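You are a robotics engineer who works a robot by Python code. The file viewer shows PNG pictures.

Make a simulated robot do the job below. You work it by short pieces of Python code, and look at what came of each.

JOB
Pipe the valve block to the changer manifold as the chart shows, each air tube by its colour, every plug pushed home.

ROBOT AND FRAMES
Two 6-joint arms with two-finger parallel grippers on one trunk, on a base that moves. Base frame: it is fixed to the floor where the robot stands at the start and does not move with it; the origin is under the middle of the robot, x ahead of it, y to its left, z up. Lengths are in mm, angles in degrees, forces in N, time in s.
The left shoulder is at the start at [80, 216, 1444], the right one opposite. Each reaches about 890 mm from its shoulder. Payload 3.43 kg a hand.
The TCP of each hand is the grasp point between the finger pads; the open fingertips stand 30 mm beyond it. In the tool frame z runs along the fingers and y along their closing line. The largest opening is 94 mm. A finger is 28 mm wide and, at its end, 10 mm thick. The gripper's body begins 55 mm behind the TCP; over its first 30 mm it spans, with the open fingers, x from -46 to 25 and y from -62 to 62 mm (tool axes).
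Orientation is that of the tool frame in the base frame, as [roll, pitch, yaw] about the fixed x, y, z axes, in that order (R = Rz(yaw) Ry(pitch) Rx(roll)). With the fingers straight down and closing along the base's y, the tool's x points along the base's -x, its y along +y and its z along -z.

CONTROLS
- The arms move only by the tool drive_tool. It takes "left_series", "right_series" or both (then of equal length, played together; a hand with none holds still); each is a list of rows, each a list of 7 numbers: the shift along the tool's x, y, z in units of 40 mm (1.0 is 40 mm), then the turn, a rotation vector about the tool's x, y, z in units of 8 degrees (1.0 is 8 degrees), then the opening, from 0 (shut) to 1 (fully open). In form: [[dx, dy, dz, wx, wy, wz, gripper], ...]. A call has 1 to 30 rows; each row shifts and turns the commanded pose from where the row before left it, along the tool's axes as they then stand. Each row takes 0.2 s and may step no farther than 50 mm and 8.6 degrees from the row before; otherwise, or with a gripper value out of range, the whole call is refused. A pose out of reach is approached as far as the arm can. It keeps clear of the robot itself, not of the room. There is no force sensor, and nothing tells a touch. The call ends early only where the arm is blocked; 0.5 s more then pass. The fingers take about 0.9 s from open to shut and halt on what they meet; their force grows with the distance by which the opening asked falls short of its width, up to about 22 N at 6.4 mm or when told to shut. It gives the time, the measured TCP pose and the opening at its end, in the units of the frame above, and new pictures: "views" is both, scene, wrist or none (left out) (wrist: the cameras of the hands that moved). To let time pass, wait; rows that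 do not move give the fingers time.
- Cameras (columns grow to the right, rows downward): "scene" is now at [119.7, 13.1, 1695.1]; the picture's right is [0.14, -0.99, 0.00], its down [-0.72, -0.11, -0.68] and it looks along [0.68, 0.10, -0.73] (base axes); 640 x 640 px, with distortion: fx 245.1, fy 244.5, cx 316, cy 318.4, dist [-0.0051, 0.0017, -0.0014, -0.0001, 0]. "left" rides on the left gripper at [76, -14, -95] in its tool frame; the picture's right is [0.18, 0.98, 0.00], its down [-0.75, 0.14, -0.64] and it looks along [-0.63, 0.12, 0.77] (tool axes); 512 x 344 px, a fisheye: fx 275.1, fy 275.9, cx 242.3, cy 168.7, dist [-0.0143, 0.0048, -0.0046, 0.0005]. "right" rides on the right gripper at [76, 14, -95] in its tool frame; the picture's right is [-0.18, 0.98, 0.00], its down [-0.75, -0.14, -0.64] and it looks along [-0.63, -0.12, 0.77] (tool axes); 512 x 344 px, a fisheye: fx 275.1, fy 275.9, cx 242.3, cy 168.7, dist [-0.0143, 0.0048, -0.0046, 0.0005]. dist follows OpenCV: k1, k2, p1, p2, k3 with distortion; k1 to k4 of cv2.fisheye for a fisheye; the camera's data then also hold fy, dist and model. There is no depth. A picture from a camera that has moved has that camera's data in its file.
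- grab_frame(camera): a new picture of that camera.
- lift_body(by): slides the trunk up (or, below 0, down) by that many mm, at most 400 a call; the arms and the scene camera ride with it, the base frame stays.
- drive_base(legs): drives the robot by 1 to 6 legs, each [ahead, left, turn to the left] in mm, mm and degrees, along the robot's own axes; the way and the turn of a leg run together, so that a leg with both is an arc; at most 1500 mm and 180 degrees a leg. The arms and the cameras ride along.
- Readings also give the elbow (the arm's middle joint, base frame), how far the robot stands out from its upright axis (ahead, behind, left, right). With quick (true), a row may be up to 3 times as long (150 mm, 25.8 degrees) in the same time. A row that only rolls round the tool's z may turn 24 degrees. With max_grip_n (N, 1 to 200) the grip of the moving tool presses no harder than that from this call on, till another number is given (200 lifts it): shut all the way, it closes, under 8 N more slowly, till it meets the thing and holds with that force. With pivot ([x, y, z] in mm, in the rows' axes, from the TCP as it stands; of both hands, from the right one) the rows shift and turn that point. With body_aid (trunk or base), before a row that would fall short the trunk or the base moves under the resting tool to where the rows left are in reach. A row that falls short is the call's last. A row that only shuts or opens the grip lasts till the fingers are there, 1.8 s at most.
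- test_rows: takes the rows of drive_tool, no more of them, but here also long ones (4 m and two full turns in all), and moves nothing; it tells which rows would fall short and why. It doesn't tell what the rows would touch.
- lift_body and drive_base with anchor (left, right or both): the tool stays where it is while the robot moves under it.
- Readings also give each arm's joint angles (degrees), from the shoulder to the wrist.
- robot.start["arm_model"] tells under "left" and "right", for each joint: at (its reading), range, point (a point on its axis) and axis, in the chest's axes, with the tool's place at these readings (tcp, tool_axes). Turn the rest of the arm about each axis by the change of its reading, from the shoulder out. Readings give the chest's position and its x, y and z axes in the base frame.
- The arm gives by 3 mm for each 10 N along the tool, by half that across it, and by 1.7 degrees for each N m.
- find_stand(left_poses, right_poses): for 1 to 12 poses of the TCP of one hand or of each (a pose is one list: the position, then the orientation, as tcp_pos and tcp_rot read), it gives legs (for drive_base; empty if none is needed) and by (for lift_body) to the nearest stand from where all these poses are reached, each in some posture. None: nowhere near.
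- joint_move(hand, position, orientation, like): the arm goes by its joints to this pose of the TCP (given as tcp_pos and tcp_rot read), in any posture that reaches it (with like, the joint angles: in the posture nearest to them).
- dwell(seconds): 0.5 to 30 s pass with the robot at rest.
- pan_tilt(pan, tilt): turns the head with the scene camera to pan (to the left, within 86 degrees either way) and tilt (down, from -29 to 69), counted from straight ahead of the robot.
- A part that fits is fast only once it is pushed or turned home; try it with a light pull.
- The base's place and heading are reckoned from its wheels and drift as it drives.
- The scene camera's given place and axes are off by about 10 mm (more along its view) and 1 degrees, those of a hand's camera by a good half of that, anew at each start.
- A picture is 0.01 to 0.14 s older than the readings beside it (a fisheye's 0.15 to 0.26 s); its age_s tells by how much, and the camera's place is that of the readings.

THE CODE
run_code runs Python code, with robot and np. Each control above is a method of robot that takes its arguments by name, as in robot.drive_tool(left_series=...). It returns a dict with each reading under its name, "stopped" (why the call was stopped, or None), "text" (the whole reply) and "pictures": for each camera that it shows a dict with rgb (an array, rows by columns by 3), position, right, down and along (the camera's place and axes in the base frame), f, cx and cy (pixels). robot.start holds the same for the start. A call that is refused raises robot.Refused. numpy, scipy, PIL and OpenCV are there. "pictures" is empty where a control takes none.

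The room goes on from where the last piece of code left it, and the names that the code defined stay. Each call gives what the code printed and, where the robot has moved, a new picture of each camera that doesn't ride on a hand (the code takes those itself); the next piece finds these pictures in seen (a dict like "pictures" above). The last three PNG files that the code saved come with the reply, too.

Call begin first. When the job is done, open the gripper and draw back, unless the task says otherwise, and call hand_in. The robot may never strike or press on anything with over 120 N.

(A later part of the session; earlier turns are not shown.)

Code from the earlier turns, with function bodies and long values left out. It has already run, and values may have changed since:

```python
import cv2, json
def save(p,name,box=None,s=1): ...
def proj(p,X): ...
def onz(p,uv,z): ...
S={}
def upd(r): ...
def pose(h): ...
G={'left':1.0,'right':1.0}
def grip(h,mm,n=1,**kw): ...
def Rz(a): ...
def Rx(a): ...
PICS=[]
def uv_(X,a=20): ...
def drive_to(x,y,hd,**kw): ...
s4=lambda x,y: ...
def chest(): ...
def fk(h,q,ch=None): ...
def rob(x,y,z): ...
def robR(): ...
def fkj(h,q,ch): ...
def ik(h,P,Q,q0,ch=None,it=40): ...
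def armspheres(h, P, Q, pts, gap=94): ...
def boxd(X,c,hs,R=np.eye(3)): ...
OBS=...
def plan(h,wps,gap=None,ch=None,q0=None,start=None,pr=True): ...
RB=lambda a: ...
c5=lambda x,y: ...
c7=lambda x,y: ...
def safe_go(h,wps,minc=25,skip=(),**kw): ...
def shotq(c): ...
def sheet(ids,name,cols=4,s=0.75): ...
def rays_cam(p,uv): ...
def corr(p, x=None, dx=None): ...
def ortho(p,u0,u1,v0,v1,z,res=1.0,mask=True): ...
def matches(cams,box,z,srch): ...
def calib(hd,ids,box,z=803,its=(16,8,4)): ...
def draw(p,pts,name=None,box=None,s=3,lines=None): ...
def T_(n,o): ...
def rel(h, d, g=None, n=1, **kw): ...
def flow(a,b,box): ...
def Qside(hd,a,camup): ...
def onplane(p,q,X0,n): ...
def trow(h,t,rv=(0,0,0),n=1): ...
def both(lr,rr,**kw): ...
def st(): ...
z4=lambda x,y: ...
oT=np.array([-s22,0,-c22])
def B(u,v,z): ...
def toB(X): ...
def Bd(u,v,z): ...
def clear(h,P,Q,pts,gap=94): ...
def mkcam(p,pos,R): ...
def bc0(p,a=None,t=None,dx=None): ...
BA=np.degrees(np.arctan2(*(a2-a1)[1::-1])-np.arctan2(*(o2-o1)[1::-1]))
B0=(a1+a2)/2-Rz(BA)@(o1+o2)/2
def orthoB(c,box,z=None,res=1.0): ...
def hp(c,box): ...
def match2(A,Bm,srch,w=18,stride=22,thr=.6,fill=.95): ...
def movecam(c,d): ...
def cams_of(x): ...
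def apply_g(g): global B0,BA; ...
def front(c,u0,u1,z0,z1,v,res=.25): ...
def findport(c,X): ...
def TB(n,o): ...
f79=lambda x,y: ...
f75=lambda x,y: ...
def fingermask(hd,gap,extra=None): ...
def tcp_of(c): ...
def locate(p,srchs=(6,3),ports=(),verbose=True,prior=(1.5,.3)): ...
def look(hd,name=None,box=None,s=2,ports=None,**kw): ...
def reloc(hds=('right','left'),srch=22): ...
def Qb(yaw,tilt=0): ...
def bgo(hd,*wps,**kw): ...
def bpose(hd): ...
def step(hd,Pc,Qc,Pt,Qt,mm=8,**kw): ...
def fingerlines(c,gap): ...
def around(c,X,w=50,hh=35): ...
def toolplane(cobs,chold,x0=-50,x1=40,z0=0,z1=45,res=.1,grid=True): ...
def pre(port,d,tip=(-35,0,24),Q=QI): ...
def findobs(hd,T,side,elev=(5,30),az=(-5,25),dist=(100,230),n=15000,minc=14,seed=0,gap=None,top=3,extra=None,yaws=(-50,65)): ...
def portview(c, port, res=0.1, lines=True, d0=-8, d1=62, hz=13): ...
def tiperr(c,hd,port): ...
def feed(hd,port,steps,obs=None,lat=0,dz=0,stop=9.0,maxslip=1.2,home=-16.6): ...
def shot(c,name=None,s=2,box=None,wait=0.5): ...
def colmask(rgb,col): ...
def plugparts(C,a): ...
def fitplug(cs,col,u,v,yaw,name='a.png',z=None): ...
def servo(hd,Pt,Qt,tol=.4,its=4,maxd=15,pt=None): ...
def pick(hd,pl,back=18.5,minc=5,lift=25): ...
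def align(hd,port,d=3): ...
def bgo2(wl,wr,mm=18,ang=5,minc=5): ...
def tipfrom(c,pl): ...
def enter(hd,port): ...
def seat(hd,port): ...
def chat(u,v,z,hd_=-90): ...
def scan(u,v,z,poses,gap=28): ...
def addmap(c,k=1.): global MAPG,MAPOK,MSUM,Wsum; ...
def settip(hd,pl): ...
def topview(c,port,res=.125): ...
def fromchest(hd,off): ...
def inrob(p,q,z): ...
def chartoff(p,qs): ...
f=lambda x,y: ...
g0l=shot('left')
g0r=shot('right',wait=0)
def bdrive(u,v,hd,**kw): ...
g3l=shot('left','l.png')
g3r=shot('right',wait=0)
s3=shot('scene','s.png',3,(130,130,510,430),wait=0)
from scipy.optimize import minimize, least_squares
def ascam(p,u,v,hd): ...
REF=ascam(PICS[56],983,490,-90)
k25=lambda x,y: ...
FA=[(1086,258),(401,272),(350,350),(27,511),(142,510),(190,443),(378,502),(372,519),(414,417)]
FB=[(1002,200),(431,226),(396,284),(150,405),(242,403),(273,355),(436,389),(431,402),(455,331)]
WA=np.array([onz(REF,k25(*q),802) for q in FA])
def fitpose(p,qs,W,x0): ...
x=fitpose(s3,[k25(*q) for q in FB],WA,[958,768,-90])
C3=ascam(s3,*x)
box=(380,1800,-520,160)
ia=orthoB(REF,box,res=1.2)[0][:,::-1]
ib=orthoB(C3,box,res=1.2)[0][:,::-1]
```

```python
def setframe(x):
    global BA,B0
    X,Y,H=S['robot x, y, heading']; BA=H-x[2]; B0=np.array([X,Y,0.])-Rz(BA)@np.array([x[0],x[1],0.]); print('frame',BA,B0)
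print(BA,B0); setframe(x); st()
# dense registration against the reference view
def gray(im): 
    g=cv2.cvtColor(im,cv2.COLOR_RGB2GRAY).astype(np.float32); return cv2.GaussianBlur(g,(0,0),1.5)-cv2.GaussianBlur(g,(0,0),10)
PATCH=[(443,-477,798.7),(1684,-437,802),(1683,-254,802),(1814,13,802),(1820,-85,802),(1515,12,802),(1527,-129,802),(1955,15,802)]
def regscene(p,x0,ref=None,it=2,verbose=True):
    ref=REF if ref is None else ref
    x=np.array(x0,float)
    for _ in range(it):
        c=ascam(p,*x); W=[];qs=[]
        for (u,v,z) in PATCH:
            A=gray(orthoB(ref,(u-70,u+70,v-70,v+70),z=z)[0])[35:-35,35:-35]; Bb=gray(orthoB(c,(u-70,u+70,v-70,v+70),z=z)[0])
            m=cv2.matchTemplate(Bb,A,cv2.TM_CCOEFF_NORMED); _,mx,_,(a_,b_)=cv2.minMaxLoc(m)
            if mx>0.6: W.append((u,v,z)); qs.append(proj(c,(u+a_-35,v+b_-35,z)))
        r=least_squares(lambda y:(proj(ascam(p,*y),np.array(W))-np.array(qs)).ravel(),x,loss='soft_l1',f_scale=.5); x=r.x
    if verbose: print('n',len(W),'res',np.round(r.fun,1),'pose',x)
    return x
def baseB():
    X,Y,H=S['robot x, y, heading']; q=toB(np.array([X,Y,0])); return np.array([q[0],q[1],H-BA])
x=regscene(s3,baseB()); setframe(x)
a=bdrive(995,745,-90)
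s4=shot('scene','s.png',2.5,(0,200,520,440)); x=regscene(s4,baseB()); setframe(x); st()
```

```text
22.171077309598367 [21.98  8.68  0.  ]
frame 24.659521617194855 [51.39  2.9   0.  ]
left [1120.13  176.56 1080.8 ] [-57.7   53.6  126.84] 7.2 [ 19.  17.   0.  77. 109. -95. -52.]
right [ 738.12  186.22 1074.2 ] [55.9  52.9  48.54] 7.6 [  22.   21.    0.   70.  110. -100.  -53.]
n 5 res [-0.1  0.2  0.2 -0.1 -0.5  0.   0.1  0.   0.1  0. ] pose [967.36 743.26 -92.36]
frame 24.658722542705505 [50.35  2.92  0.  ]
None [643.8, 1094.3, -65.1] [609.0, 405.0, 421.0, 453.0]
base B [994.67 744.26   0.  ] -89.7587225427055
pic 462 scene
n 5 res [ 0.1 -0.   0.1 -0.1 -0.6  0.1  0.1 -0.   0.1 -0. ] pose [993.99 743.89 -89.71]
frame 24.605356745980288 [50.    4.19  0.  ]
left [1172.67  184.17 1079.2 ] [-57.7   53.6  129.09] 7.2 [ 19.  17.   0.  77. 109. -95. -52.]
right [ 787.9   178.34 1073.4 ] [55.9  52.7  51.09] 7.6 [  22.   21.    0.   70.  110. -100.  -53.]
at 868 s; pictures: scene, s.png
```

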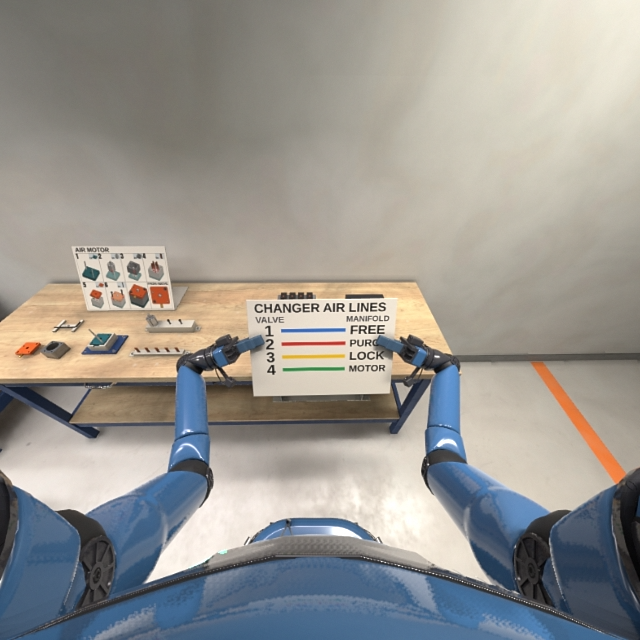

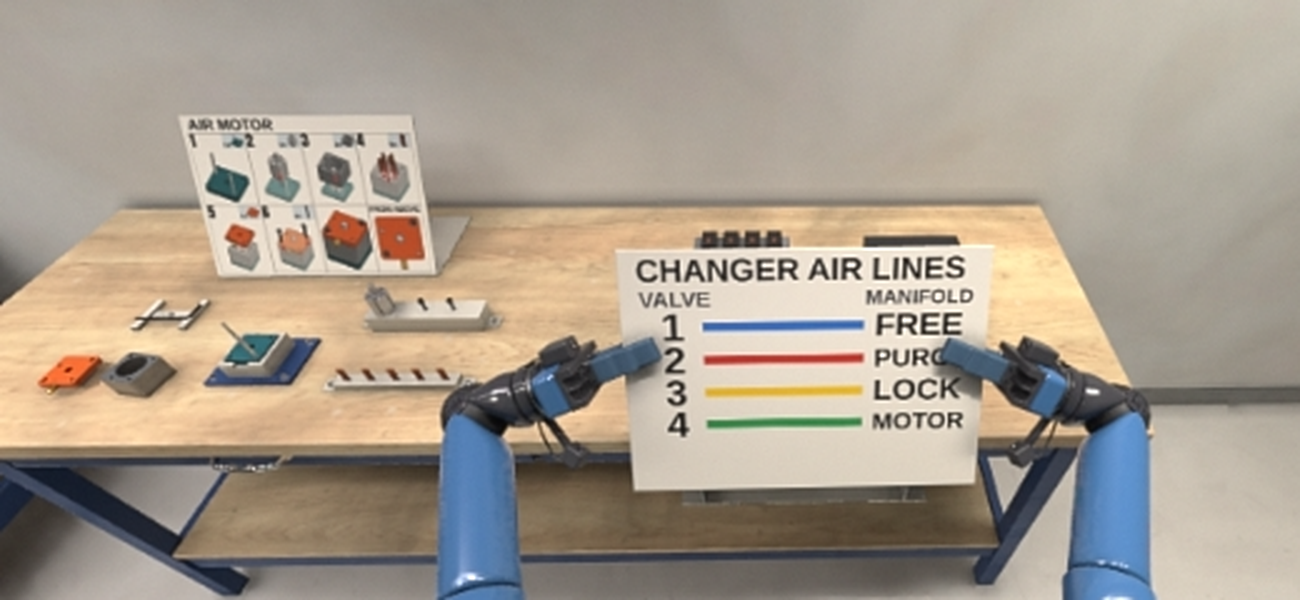

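```python
a=upd(robot.lift_body(by=-50)); print(a['stopped'],chest()[0]); st()
a=upd(robot.lift_body(by=-19)); print(a['stopped'],chest()[0]); st()
g4l=shot('left','l.png'); g4r=shot('right','r.png',wait=0)
print(flow(g0l,g4l,(235,15,310,90)),flow(g0r,g4r,(120,15,240,120)))
```

```text
None [ 644.8 1094.  1311.5]
left [1171.26  185.91 1028.9 ] [-57.5   53.6  129.29] 7.2 [ 19.  17.   0.  77. 109. -95. -52.]
right [ 787.86  179.46 1025.1 ] [56.1  52.9  50.89] 7.6 [  22.   21.    0.   70.  110. -100.  -53.]
None [ 645.4 1093.  1292.1]
left [1172.41  185.06 1011.5 ] [-57.6   53.6  129.19] 7.2 [ 19.  17.   0.  77. 109. -95. -52.]
right [ 788.19  178.98 1005.4 ] [55.9  52.8  50.99] 7.6 [  22.   21.    0.   70.  110. -100.  -53.]
pic 463 left
pic 464 right
[-0.05 -0.15  0.94] [-0.05  0.16  0.87]
at 871 s; pictures: scene, l.png, r.png
```

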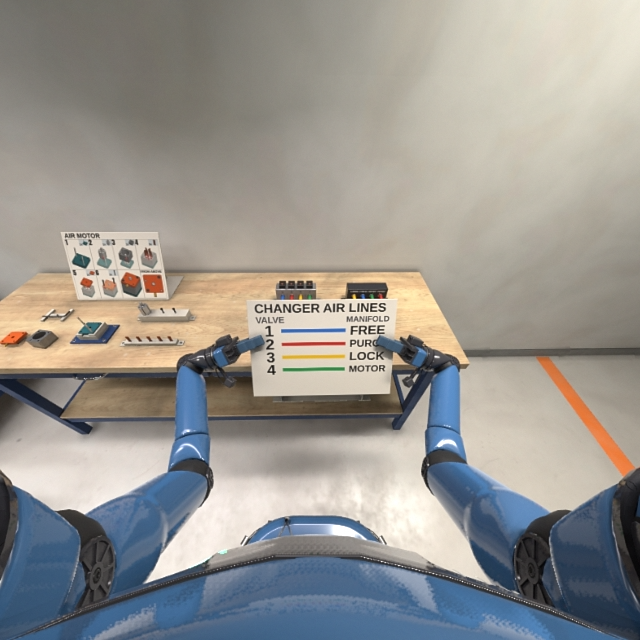

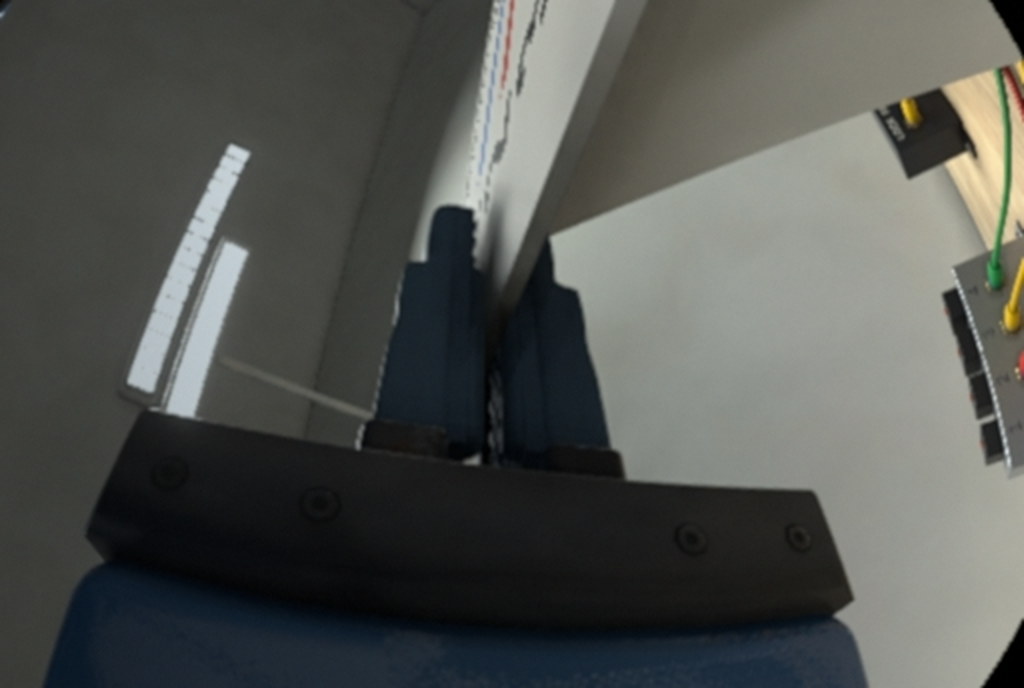

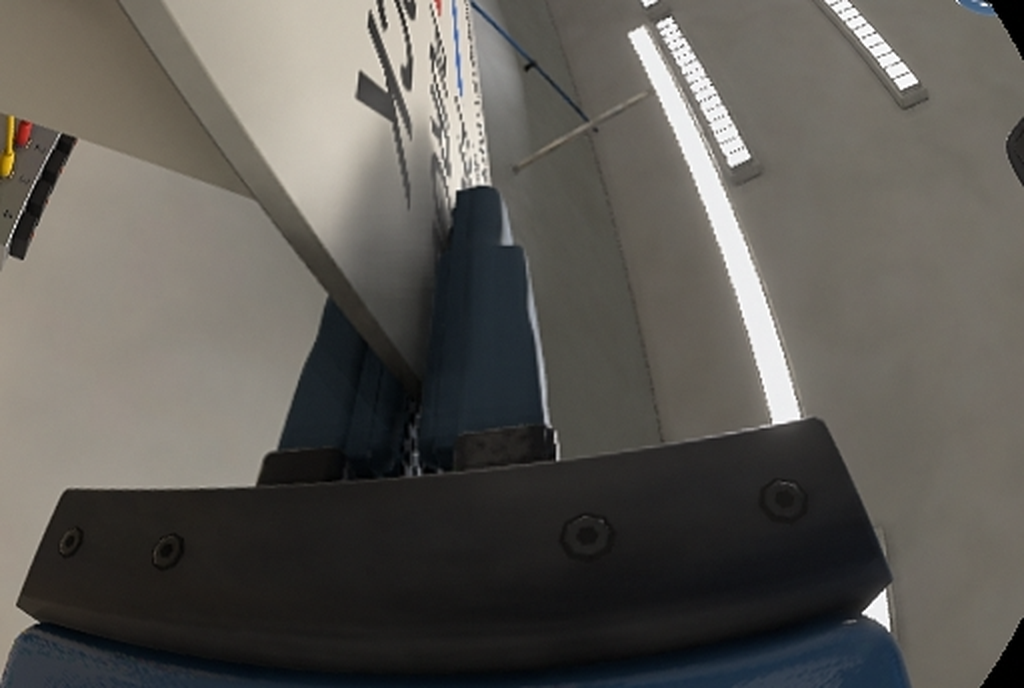

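```python
ids=[]
def stepin(d):
    a=upd(robot.drive_base(legs=[[d,0,0]])); print(a['stopped'],baseB())
    pl=shot('left'); pr=shot('right',wait=0); ids.extend([len(PICS)-2,len(PICS)-1])
    print('  slip',flow(g0l,pl,(235,15,310,90)),flow(g0r,pr,(120,15,240,120)),toB(pose('left')[0]),toB(pose('right')[0]))
    return a
for d in (35,30,30,30):
    a=stepin(d)
    if a['stopped']: break
def strip(ids,name):
    L=[PICS[i]['rgb'][0:260,392:512] for i in ids[0::2]]; R_=[PICS[i]['rgb'][0:260,0:120] for i in ids[1::2]]
    save(np.vstack([np.hstack(L),np.hstack(R_)]),name,s=2.4)
strip(ids,'t.png')
```

```text
None [991.79 710.03 -89.91]
  slip [0.01 0.06 0.96] [-0.08  0.22  0.89] [1173.62  150.96 1010.6 ] [ 787.59  144.28 1005.6 ]
None [994.03 678.65 -90.01]
  slip [-0.05 -0.14  0.96] [-0.07  0.22  0.91] [1173.63  120.71 1010.2 ] [ 788.18  114.1  1004.5 ]
None [996.6  649.43 -89.81]
  slip [-0.1  -0.29  0.97] [-0.06  0.17  0.92] [1172.52   93.06 1010.4 ] [ 789.16   85.49 1005.9 ]
None [993.81 619.8  -89.81]
  slip [ 0.04 -0.51  0.96] [-0.03  0.09  0.93] [1171.71   59.11 1010.8 ] [ 788.89   53.94 1005.4 ]
at 878 s; pictures: scene, t.png
```

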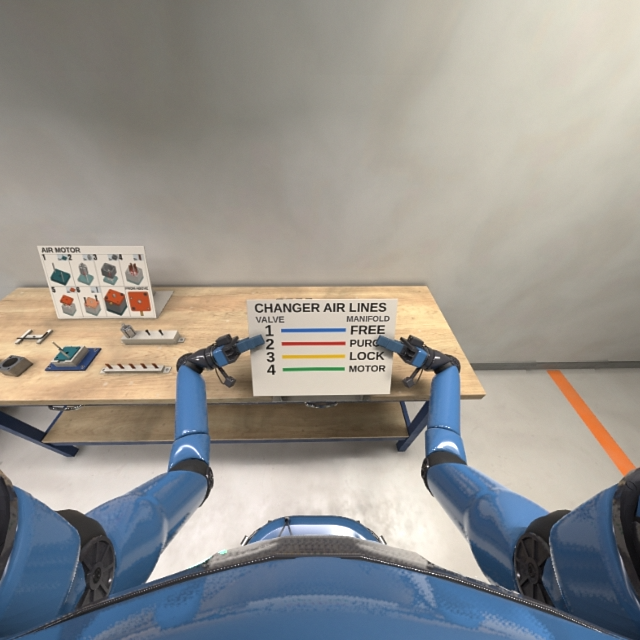

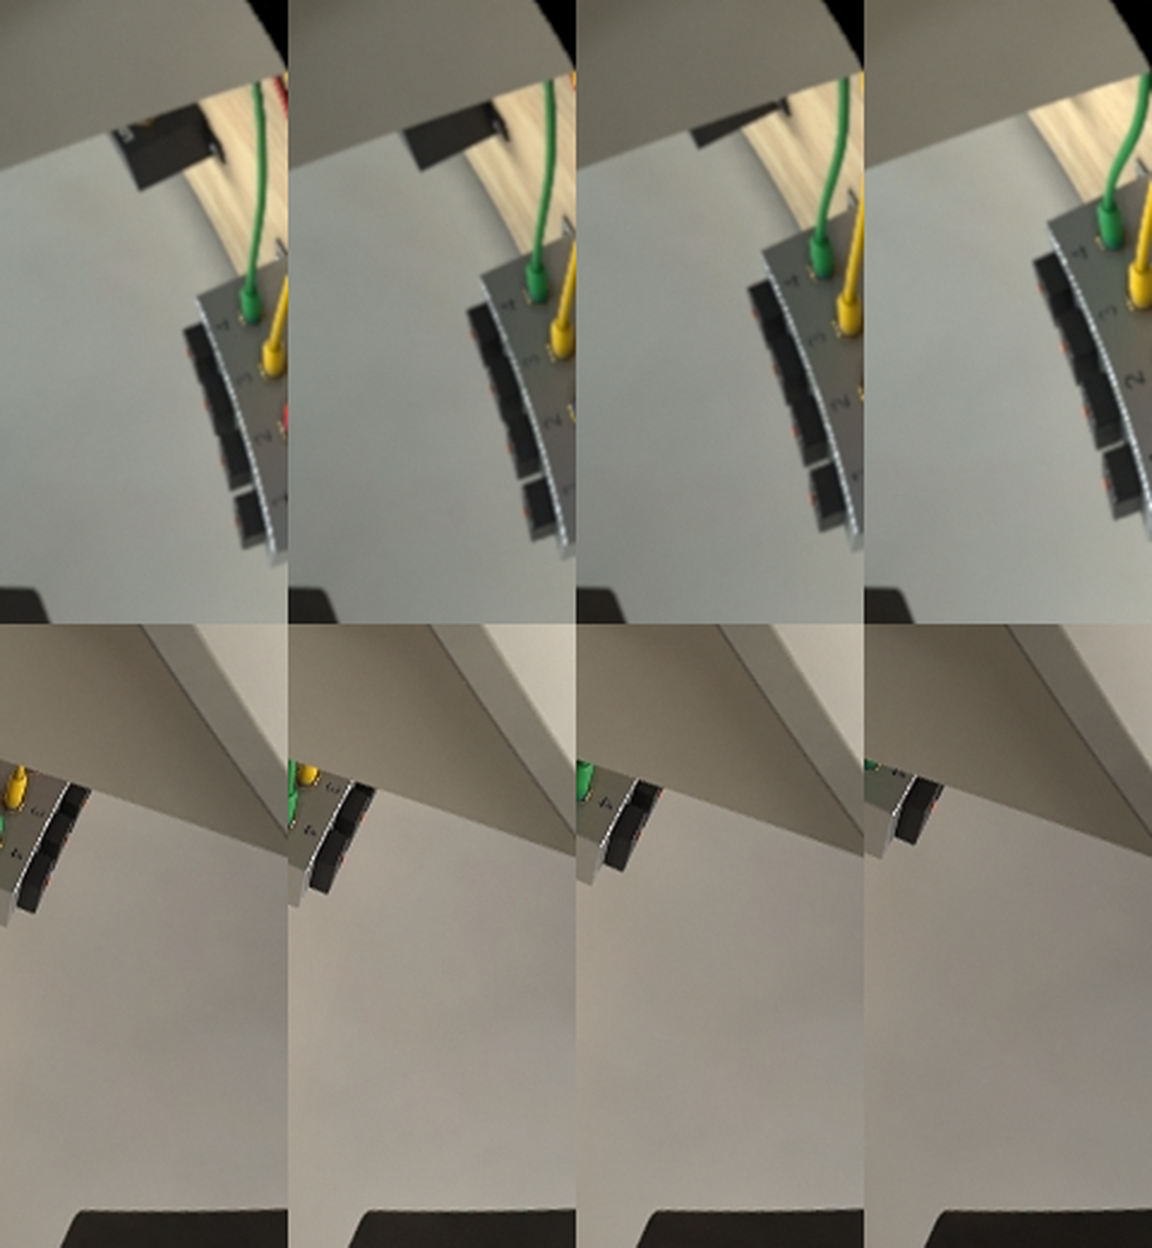

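```python
a=stepin(30)
s5=shot('scene','s.png',2.5,(0,200,520,440)); x=regscene(s5,baseB()); setframe(x); st()
print(OBS)
```

```text
None [994.74 588.46 -90.01]
  slip [-0.21 -2.3   0.94] [-0.03  0.13  0.93] [1173.9    30.51 1011.1 ] [ 789.11   24.14 1005.8 ]
pic 475 scene
n 7 res [ 0.2 -0.1  0.1 -0.1 -0.3  0.2  0.1 -0.   0.1 -0.   0.1 -0.  -0.2 -0. ] pose [996.39 589.18 -90.14]
frame 24.735378274430346 [50.85  1.36  0.  ]
left [1174.36   30.99 1011.3 ] [-57.6   53.7  129.06] 7.2 [ 19.  17.   0.  77. 109. -95. -52.]
right [ 789.56   25.5  1006.  ] [55.8  52.6  50.56] 7.6 [  22.   21.    0.   70.  110. -100.  -53.]
{'bench': (array([1425., -175.,  779.]), array([1000.,  300.,   20.]), array([[ 1.  , -0.02,  0.  ],
       [ 0.02,  1.  ,  0.  ],
       [ 0.  ,  0.  ,  1.  ]])), 'wall': (array([1300., -600., 1000.]), array([2000.,  110., 1000.]), array([[1., 0., 0.],
       [0., 1., 0.],
       [0., 0., 1.]])), 'man': (array([ 766., -243.,  842.]), array([90., 27., 43.]), array([[ 1.  , -0.02,  0.  ],
       [ 0.02,  1.  ,  0.  ],
       [ 0.  ,  0.  ,  1.  ]])), 'valve': (array([1086., -237.,  852.]), array([90., 27., 53.]), array([[ 1.  , -0.02,  0.  ],
       [ 0.02,  1.  ,  0.  ],
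       [ 0.  ,  0.  ,  1.  ]])), 'chart2': (array([1800., -240.,  930.]), array([210.,  90., 130.]), array([[1., 0., 0.],
       [0., 1., 0.],
       [0., 0., 1.]])), 'parked': (array([508.,   8., 987.]), array([  4., 212., 152.]), array([[ 0.86,  0.  ,  0.51],
       [ 0.  ,  1.  ,  0.  ],
       [-0.51,  0.  ,  0.86]])), 'pstand': (array([525.,   8., 890.]), array([ 70., 132.,  90.]), array([[1., 0., 0.],
       [0., 1., 0.],
       [0., 0., 1.]])), 'parts': (array([1800.,  -40.,  830.]), array([280., 110.,  45.]), array([[1., 0., 0.],
       [0., 1., 0.],
       [0., 0., 1.]]))}
at 880 s; pictures: scene, s.png
```

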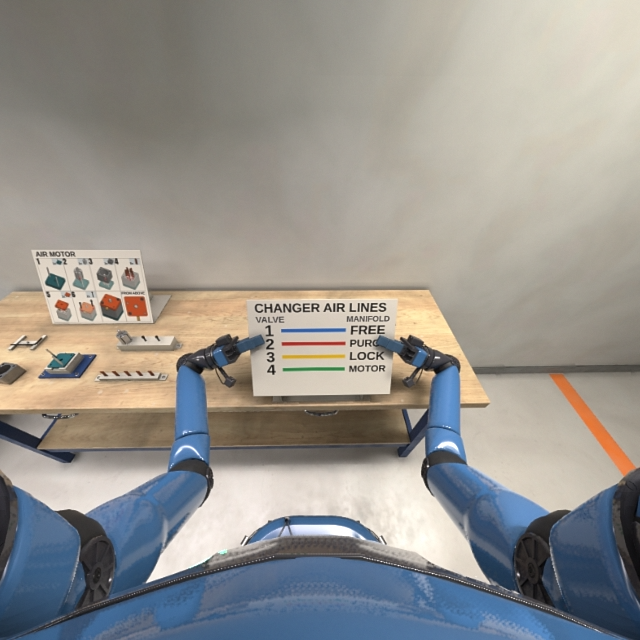

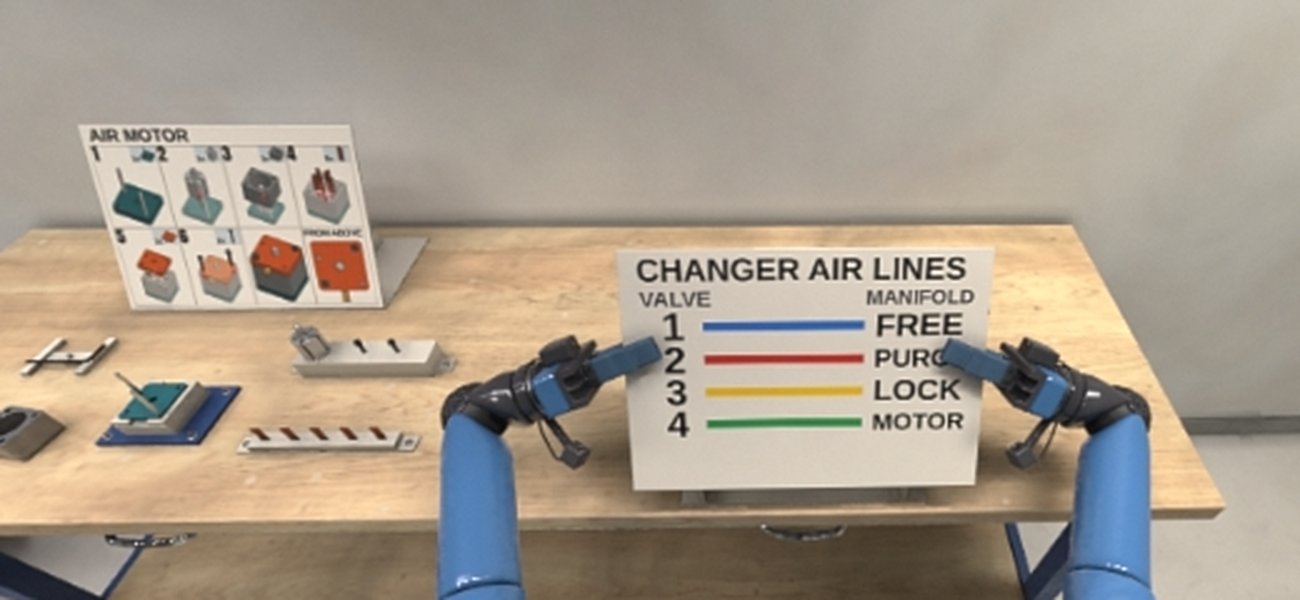

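```python
r=both(trow('left',pose('left')[1].T@np.array([0,0,-1.5]),n=2),trow('right',pose('right')[1].T@np.array([0,0,-1.5]),n=2)); st()
GR={hd:(toB(pose(hd)[0]),Rz(-BA)@pose(hd)[1]) for hd in('left','right')}
grip('right',12); grip('right',44)
r=upd(robot.drive_tool(right_series=trow('right',oT*80,n=6))); st()
del OBS['parked'],OBS['pstand']
def setchart(dv):
    OBS['panel']=(np.array([983,-55+dv,987.]),np.array([210,4,150.]),Rx(30.5)); OBS['stand']=(np.array([983,-100+dv,870.]),np.array([163,47,65.]),np.eye(3))
setchart(96)
for P_,Q_ in (((630,-60,960),Qb(0)),((650,-60,980),Qb(-10,-35)),((660,-90,990),Qb(-30,-35)),((660,-40,990),Qb(-40,-35))):
    print(P_); plan('right',[(B(*P_),Rz(BA)@Q_)])
save(np.hstack([g0l['rgb'],PICS[ids[-2]]['rgb']]),'l.png',s=1.3)
```

```text
left [1173.69   29.76 1011.1 ] [-57.6   53.8  129.06] 7.2 [ 19.  18.   0.  77. 109. -95. -52.]
right [ 790.62   27.33 1004.9 ] [55.8  52.8  50.46] 7.6 [  22.   21.    0.   70.  110. -100.  -53.]
right gap 12.3 None
right gap 44.1 None
left [1173.78   29.5  1011.3 ] [-57.6   53.9  128.96] 7.2 [ 19.  18.   0.  77. 109. -96. -52.]
right [ 709.37   25.67 1003.  ] [55.9  52.6  50.56] 44.1 [  30.   28.    0.   59.  110. -109.  -55.]
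(630, -60, 960)
  wp q [  14.82   45.47    0.     69.06   -0.   -114.5  -104.81] err 0.0
  emax 35.6 jump 5 {'bench': 91, 'panel': 38, 'stand': 97}
(650, -60, 980)
  wp q [  24.18   46.98    0.     62.97   37.6  -114.28  -89.56] err 0.0
  emax 7.0 jump 5 {'bench': 92, 'panel': 37, 'stand': 97}
(660, -90, 990)
  wp q [  22.37   44.28    0.     70.02   36.16 -105.51  -69.65] err 0.0
  emax 0.0 jump 5 {'bench': 93, 'panel': 36, 'stand': 97}
(660, -40, 990)
  wp q [  23.98   33.84    0.     89.52   35.55 -108.54  -57.87] err 0.0
  emax 0.0 jump 5 {'bench': 94, 'panel': 36, 'stand': 97}
at 885 s; pictures: scene, l.png
```

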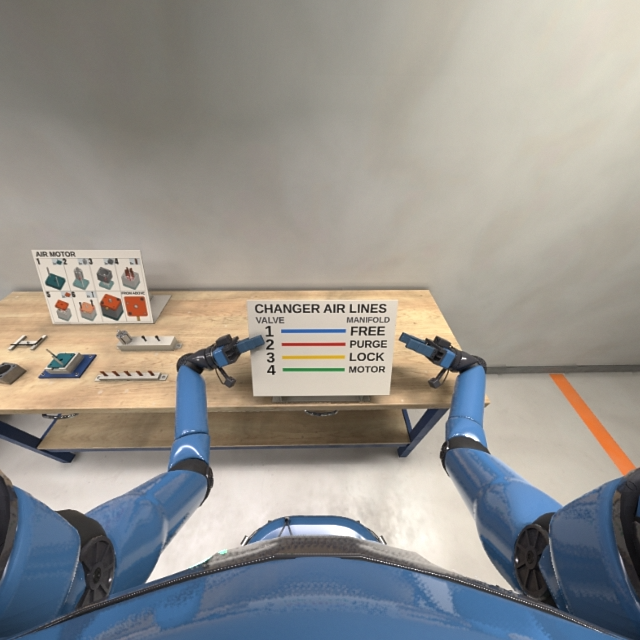

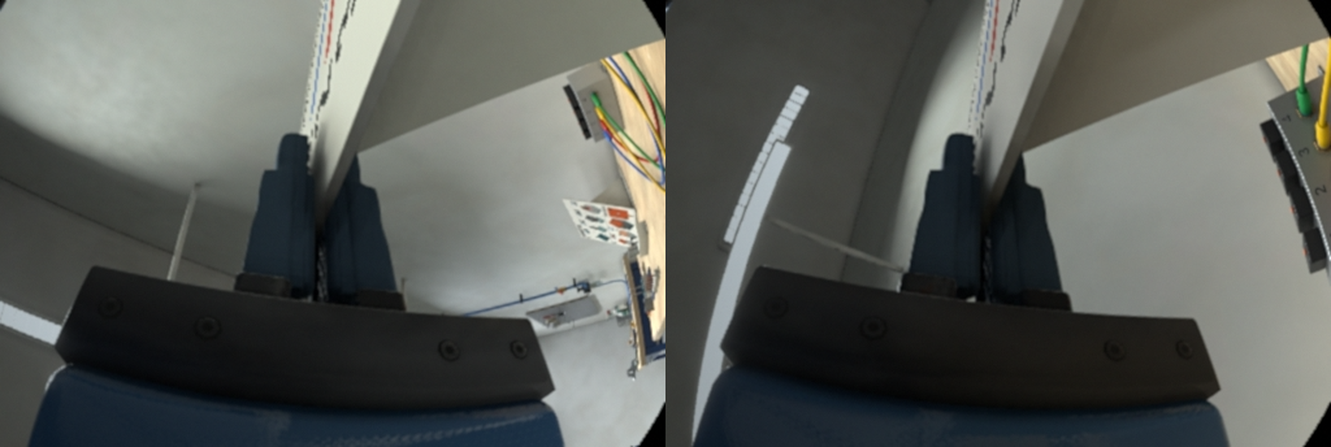

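```python
Rout=(toB(pose('right')[0]),Rz(-BA)@pose('right')[1])
print(bgo('right',((670,0,1000),Rout[1]),((660,-90,990),Qb(-20,-25))) is not False); st()
p=shot('right','r.png')
```

```text
right [688.  194.8 989.9] [ 180.    24.8 -175.2] 44.1 J [  19.6   49.5    0.    63.6   26.8 -110.9  -79.6]
True
left [1173.96   29.42 1011.1 ] [-57.6   53.8  128.86] 7.2 [ 19.  18.   0.  77. 109. -96. -52.]
right [659.63 -90.91 989.9 ] [180.    24.8  160.06] 44.1 [  20.   50.    0.   64.   27. -111.  -80.]
pic 476 right
at 888 s; pictures: scene, r.png
```

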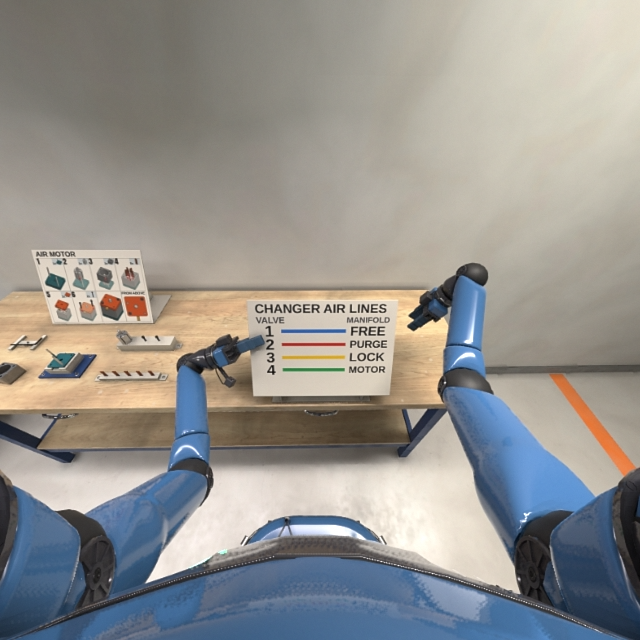

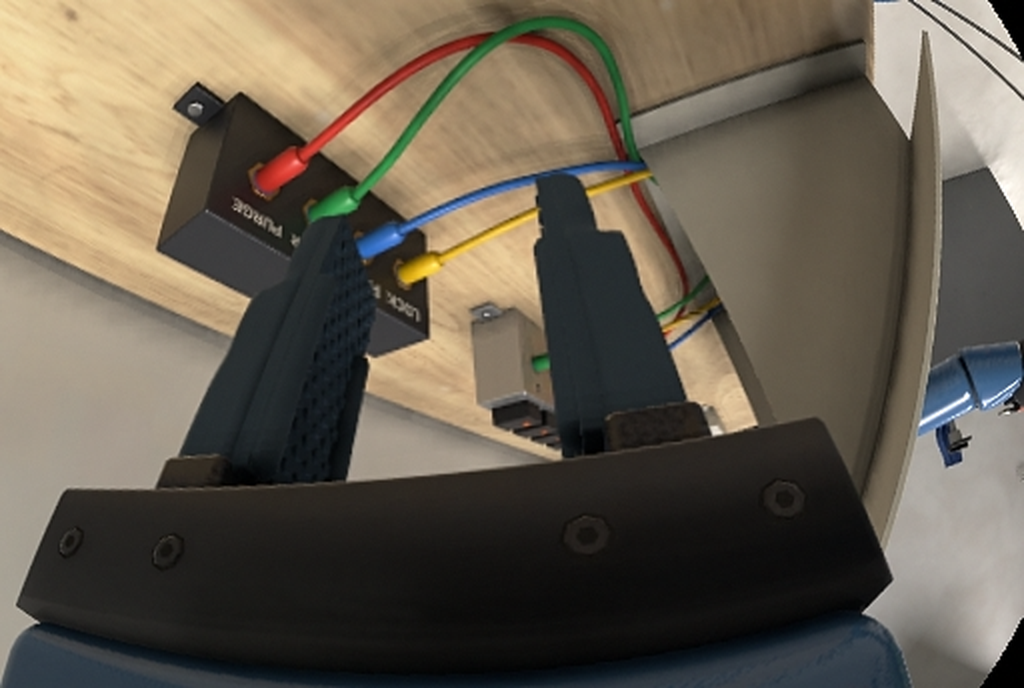

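```python
grip('right',94)
for P_,Q_ in (((700,-170,1000),Qb(0,-20)),((720,-170,1000),Qb(-20,-20)),((740,-170,1010),Qb(-30,-25)),((740,-150,1010),Qb(-30,-15)),((700,-150,1010),Qb(0,-10))):
    print(P_); plan('right',[(B(*P_),Rz(BA)@Q_)])
```

```text
right gap 94.0 None
(700, -170, 1000)
  wp q [  12.51   70.96    0.     22.88   19.09  -97.62 -100.59] err 20.7
  emax 20.7 jump 20 {'man': 82, 'panel': 90, 'stand': 119}
(720, -170, 1000)
  wp q [ 10.93  66.66   0.    31.35  19.8  -94.42 -78.75] err 0.1
  emax 0.1 jump 10 {'man': 82, 'panel': 70, 'stand': 100}
(740, -170, 1010)
  wp q [ 10.31  59.46   0.    46.81  23.62 -96.71 -65.52] err 0.0
  emax 0.0 jump 5 {'man': 90, 'panel': 56, 'stand': 92}
(740, -150, 1010)
  wp q [   7.79   58.1     0.     51.82   14.28 -103.7   -63.63] err 0.0
  emax 0.0 jump 4 {'man': 94, 'panel': 42, 'stand': 82}
(700, -150, 1010)
  wp q [  10.     68.      0.     31.99   10.05 -101.55  -98.11] err 0.1
  emax 0.1 jump 11 {'man': 93, 'panel': 73, 'stand': 120}
at 890 s; pictures: scene
```

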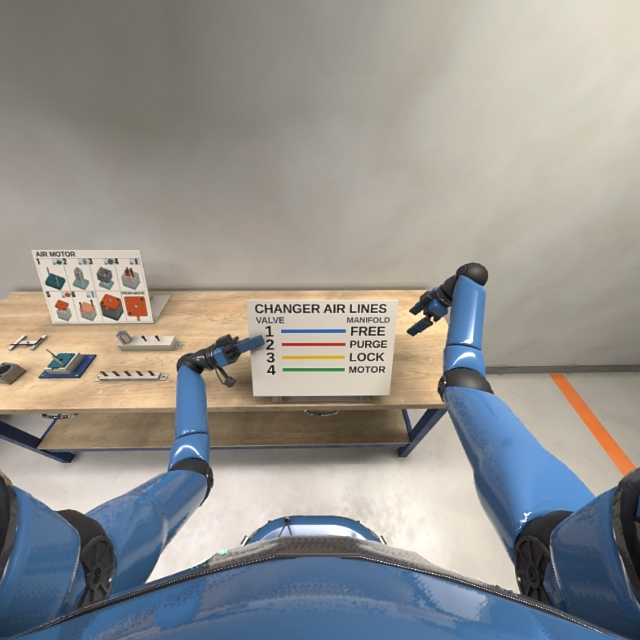

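```python
print(bgo('right',((700,-160,1010),Qb(-25,-25)),((745,-180,1010),Qb(-22,-32))) is not False); st()
p=shot('right','r.png')
```

```text
right [ 802.9  150.3 1011.5] [ 180.    31.9 -177.5] 94.0 J [ 11.9  64.4   0.   35.   31.4 -92.6 -76.3]
True
left [1173.56   29.49 1011.3 ] [-57.7   53.9  128.96] 7.2 [ 19.  18.   0.  77. 109. -95. -52.]
right [ 745.36 -179.41 1011.5 ] [180.    31.9  157.76] 94.0 [ 12.  64.   0.  35.  31. -93. -76.]
pic 477 right
at 892 s; pictures: scene, r.png
```

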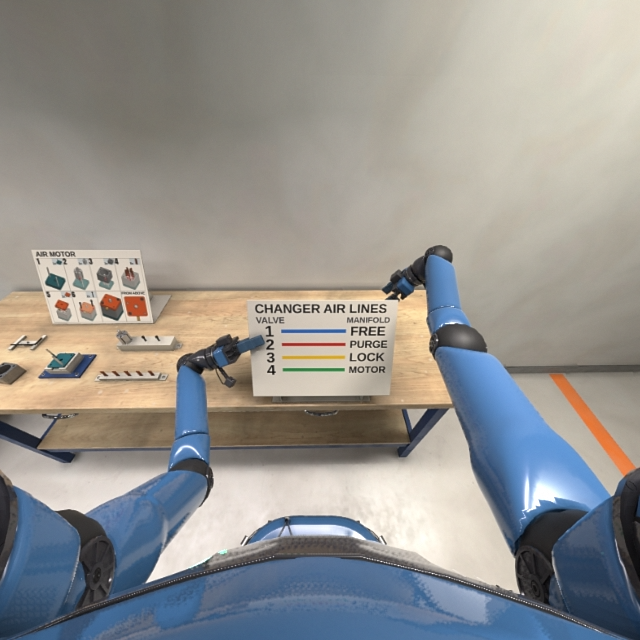

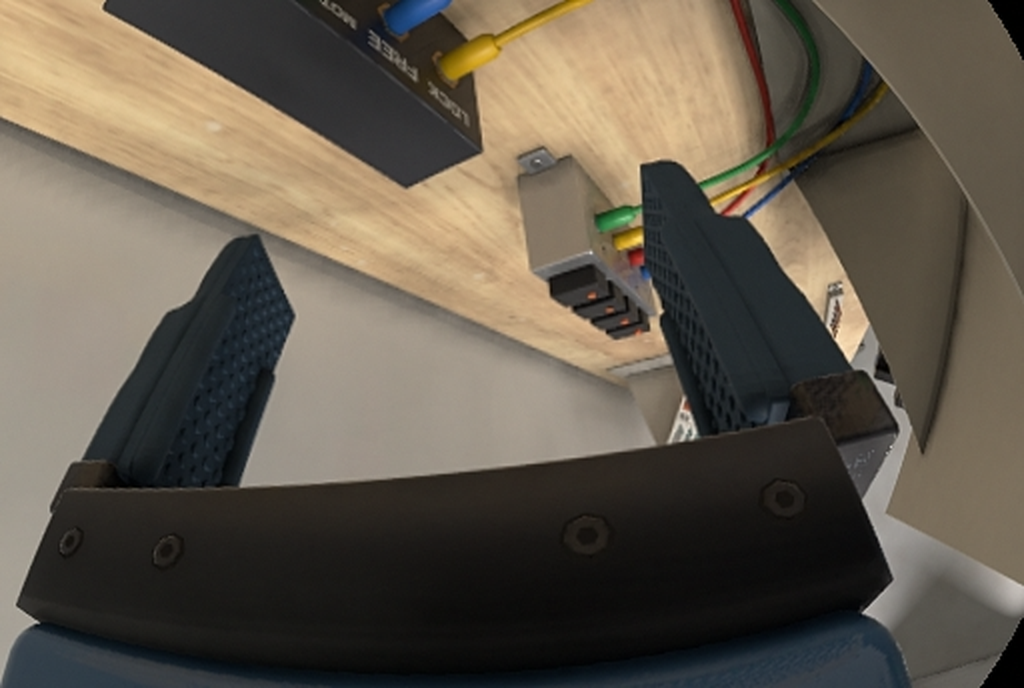

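```python
print(bgo('right',((745,-150,1000),Qb(-5,-12))) is not False); st()
p=shot('right','r.png'); save(p,'r2.png',(250,0,512,200),4)
```

```text
right [ 791.2  178.2 1000.8] [-179.6   12.3 -159.8] 94.0 J [   6.9   63.6    0.    39.4   12.7 -102.8  -89.5]
True
left [1173.65   29.45 1011.2 ] [-57.7   53.8  129.06] 7.2 [ 19.  18.   0.  77. 109. -95. -52.]
right [ 746.41 -149.17 1000.8 ] [-179.6    12.3   175.46] 94.0 [   7.   64.    0.   39.   13. -103.  -90.]
pic 478 right
at 893 s; pictures: scene, r.png, r2.png
```

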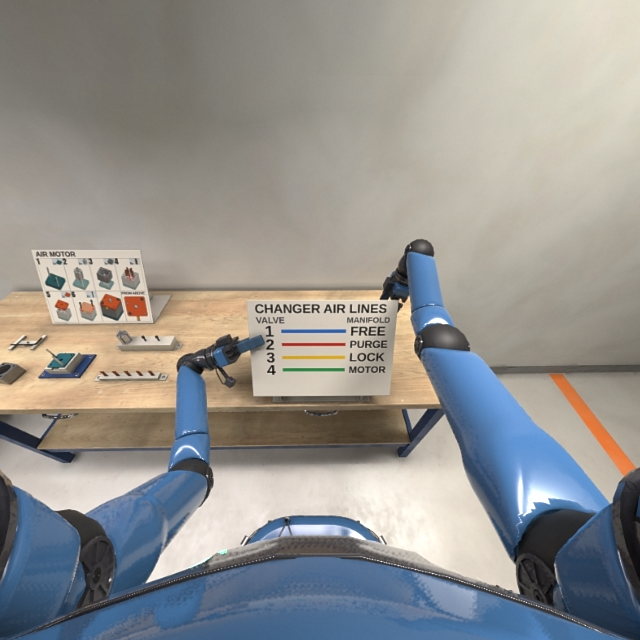

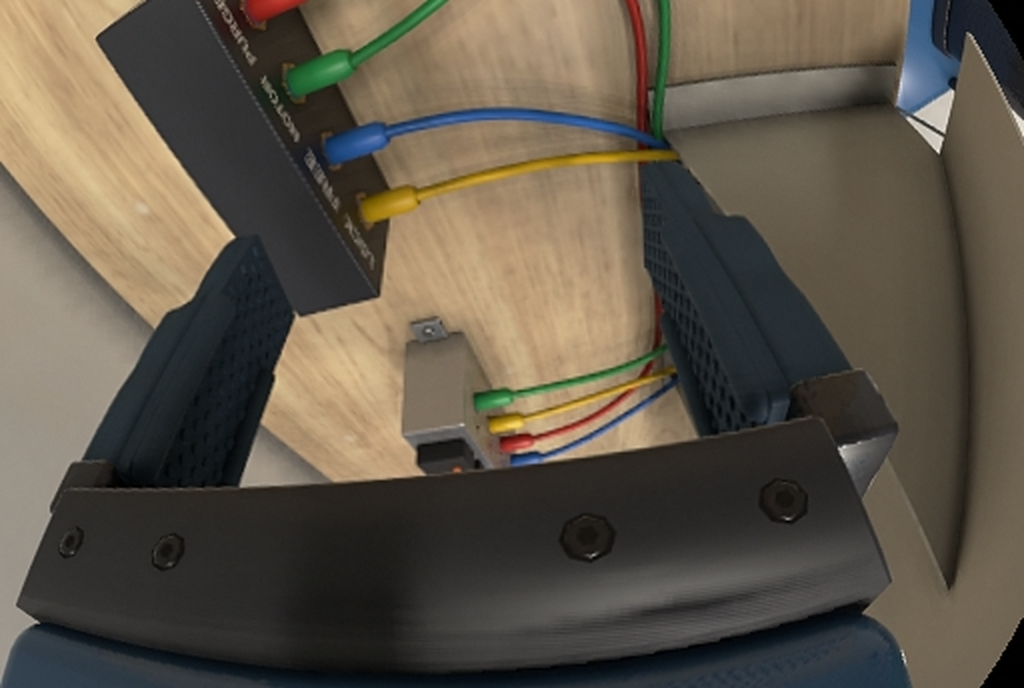

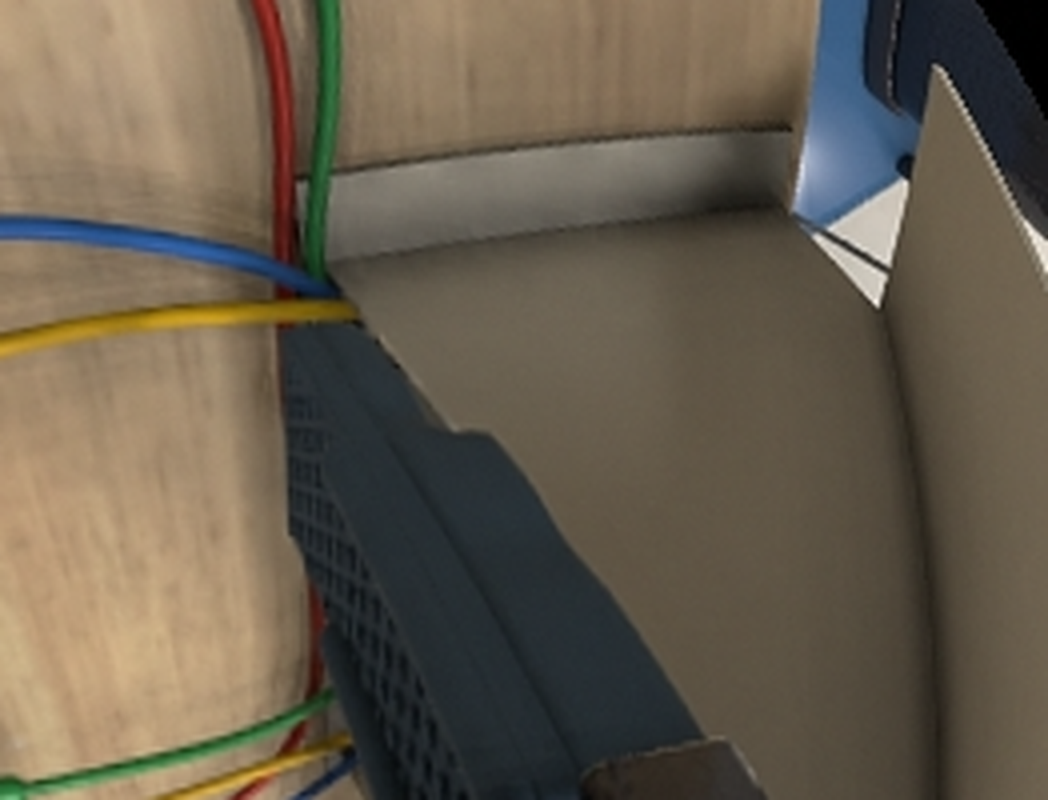

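```python
G['right']=44/94
print(bgo('right',((660,-90,990),Qb(-20,-25)),((670,0,1000),Rout[1]),(Rout[0],Rout[1])) is not False); st()
print(bgo('right',(GR['right'][0]+[-1,-1,-1],GR['right'][1]),skip=('panel','stand')) is not False); st()
p=shot('right','r.png')
```

```text
right [ 683.7  320.8 1002. ] [56.4 52.5 75.4] 44.1 J [  30.4   27.8    0.    58.6  109.5 -108.9  -54.5]
True
left [1173.69   29.54 1011.4 ] [-57.6   53.7  129.16] 7.2 [ 19.  18.   0.  77. 109. -95. -52.]
right [ 708.44   25.33 1002.  ] [56.4  52.5  50.66] 44.1 [  30.   28.    0.   59.  110. -109.  -54.]
right [ 756.1  355.3 1004.1] [56.1 52.8 75.5] 44.1 J [  22.    20.8    0.    70.   110.2 -100.1  -53.3]
True
left [1173.56   29.49 1011.4 ] [-57.5   53.8  129.16] 7.2 [ 19.  18.   0.  77. 109. -95. -52.]
right [ 788.64   26.37 1004.1 ] [56.1  52.8  50.76] 44.1 [  22.   21.    0.   70.  110. -100.  -53.]
pic 479 right
at 899 s; pictures: scene, r.png
```

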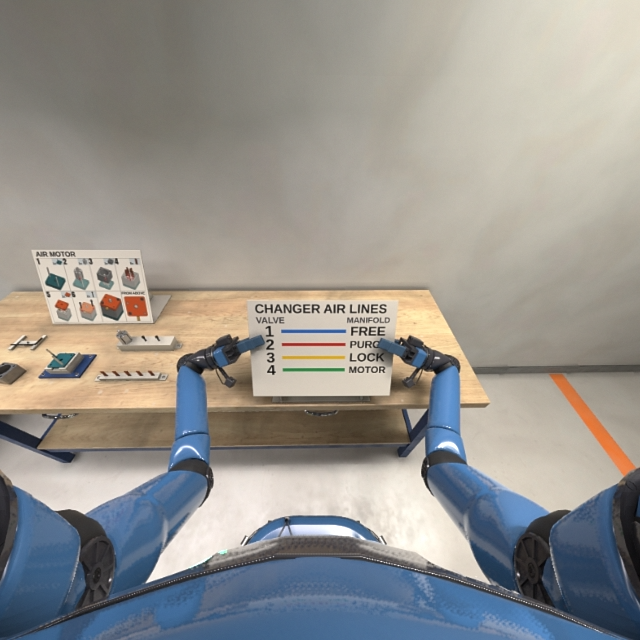

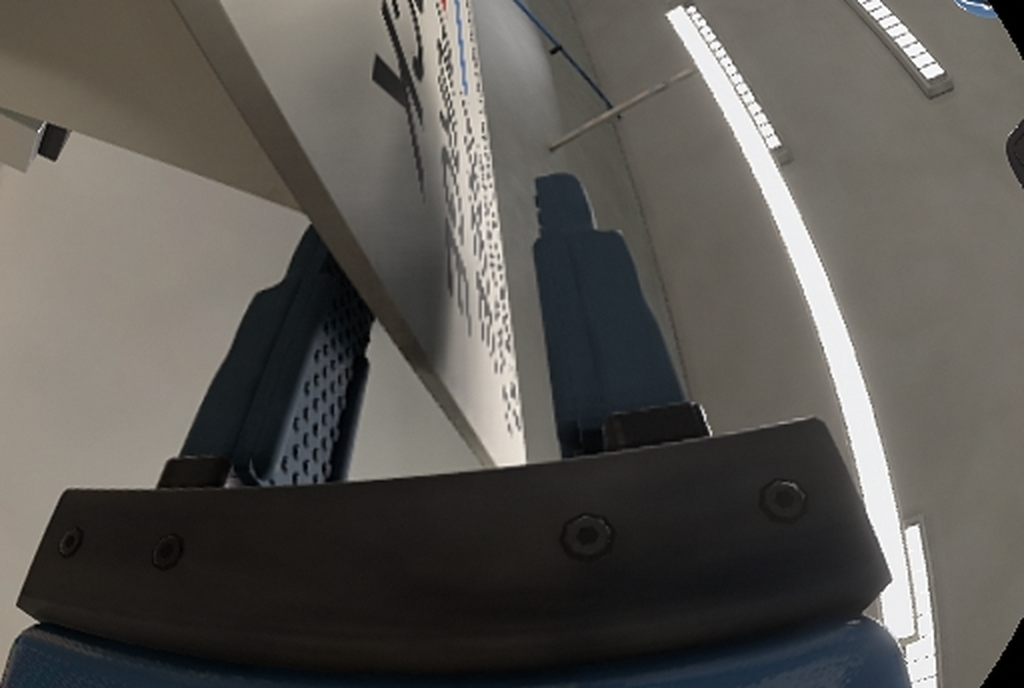

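```python
grip('right',8); grip('right',0,n=3)
r=both(trow('left',pose('left')[1].T@np.array([0,0,1.0]),n=2),trow('right',pose('right')[1].T@np.array([0,0,2.0]),n=2)); st()
g0l=shot('left'); g0r=shot('right',wait=0); ids=[]
for d in (22,22,21):
    a=stepin(d)
    if a['stopped']: break
strip(ids,'t.png')
s6=shot('scene','s.png',2.5,(0,200,520,440)); x=regscene(s6,baseB()); setframe(x); st()
```

```text
right gap 8.6 None
right gap 7.2 None
left [1174.24   30.72 1011.6 ] [-57.6   53.4  129.26] 7.2 [ 19.  17.   0.  77. 109. -95. -52.]
right [ 788.79   25.75 1006.  ] [56.1  52.7  50.96] 7.2 [  22.   21.    0.   70.  110. -100.  -53.]
None [995.76 565.57 -89.84]
  slip [ 0.02 -0.63  0.99] [0.01 0.07 1.  ] [1172.96    9.07 1010.4 ] [ 789.34    4.24 1005.9 ]
None [998.54 547.01 -89.94]
  slip [-0.04 -0.93  0.99] [-0.03  0.22  0.99] [1173.66  -12.83 1012.1 ] [ 789.6  -17.9 1006.9]
None [993.08 524.86 -90.24]
  slip [-0.09 -1.16  0.98] [-0.03  0.29  0.99] [1173.45  -35.75 1012.4 ] [ 790.58  -40.15 1005.8 ]
pic 488 scene
n 8 res [  0.   -0.1  -0.    0.1  -0.3   0.1  -0.4   0.5  -0.3   0.4  -0.1   0.2   4.8  -8.1  11.6 -10.3] pose [993.64 525.29 -90.31]
frame 24.812025126837156 [51.72 -0.07  0.  ]
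left [1172.73  -35.54 1011.  ] [-57.5   53.4  129.29] 7.2 [ 19.  17.   0.  77. 109. -95. -52.]
right [ 790.26  -38.07 1006.8 ] [56.4  52.7  50.99] 7.2 [  22.   21.    0.   71.  110. -100.  -52.]
at 908 s; pictures: scene, t.png, s.png
```

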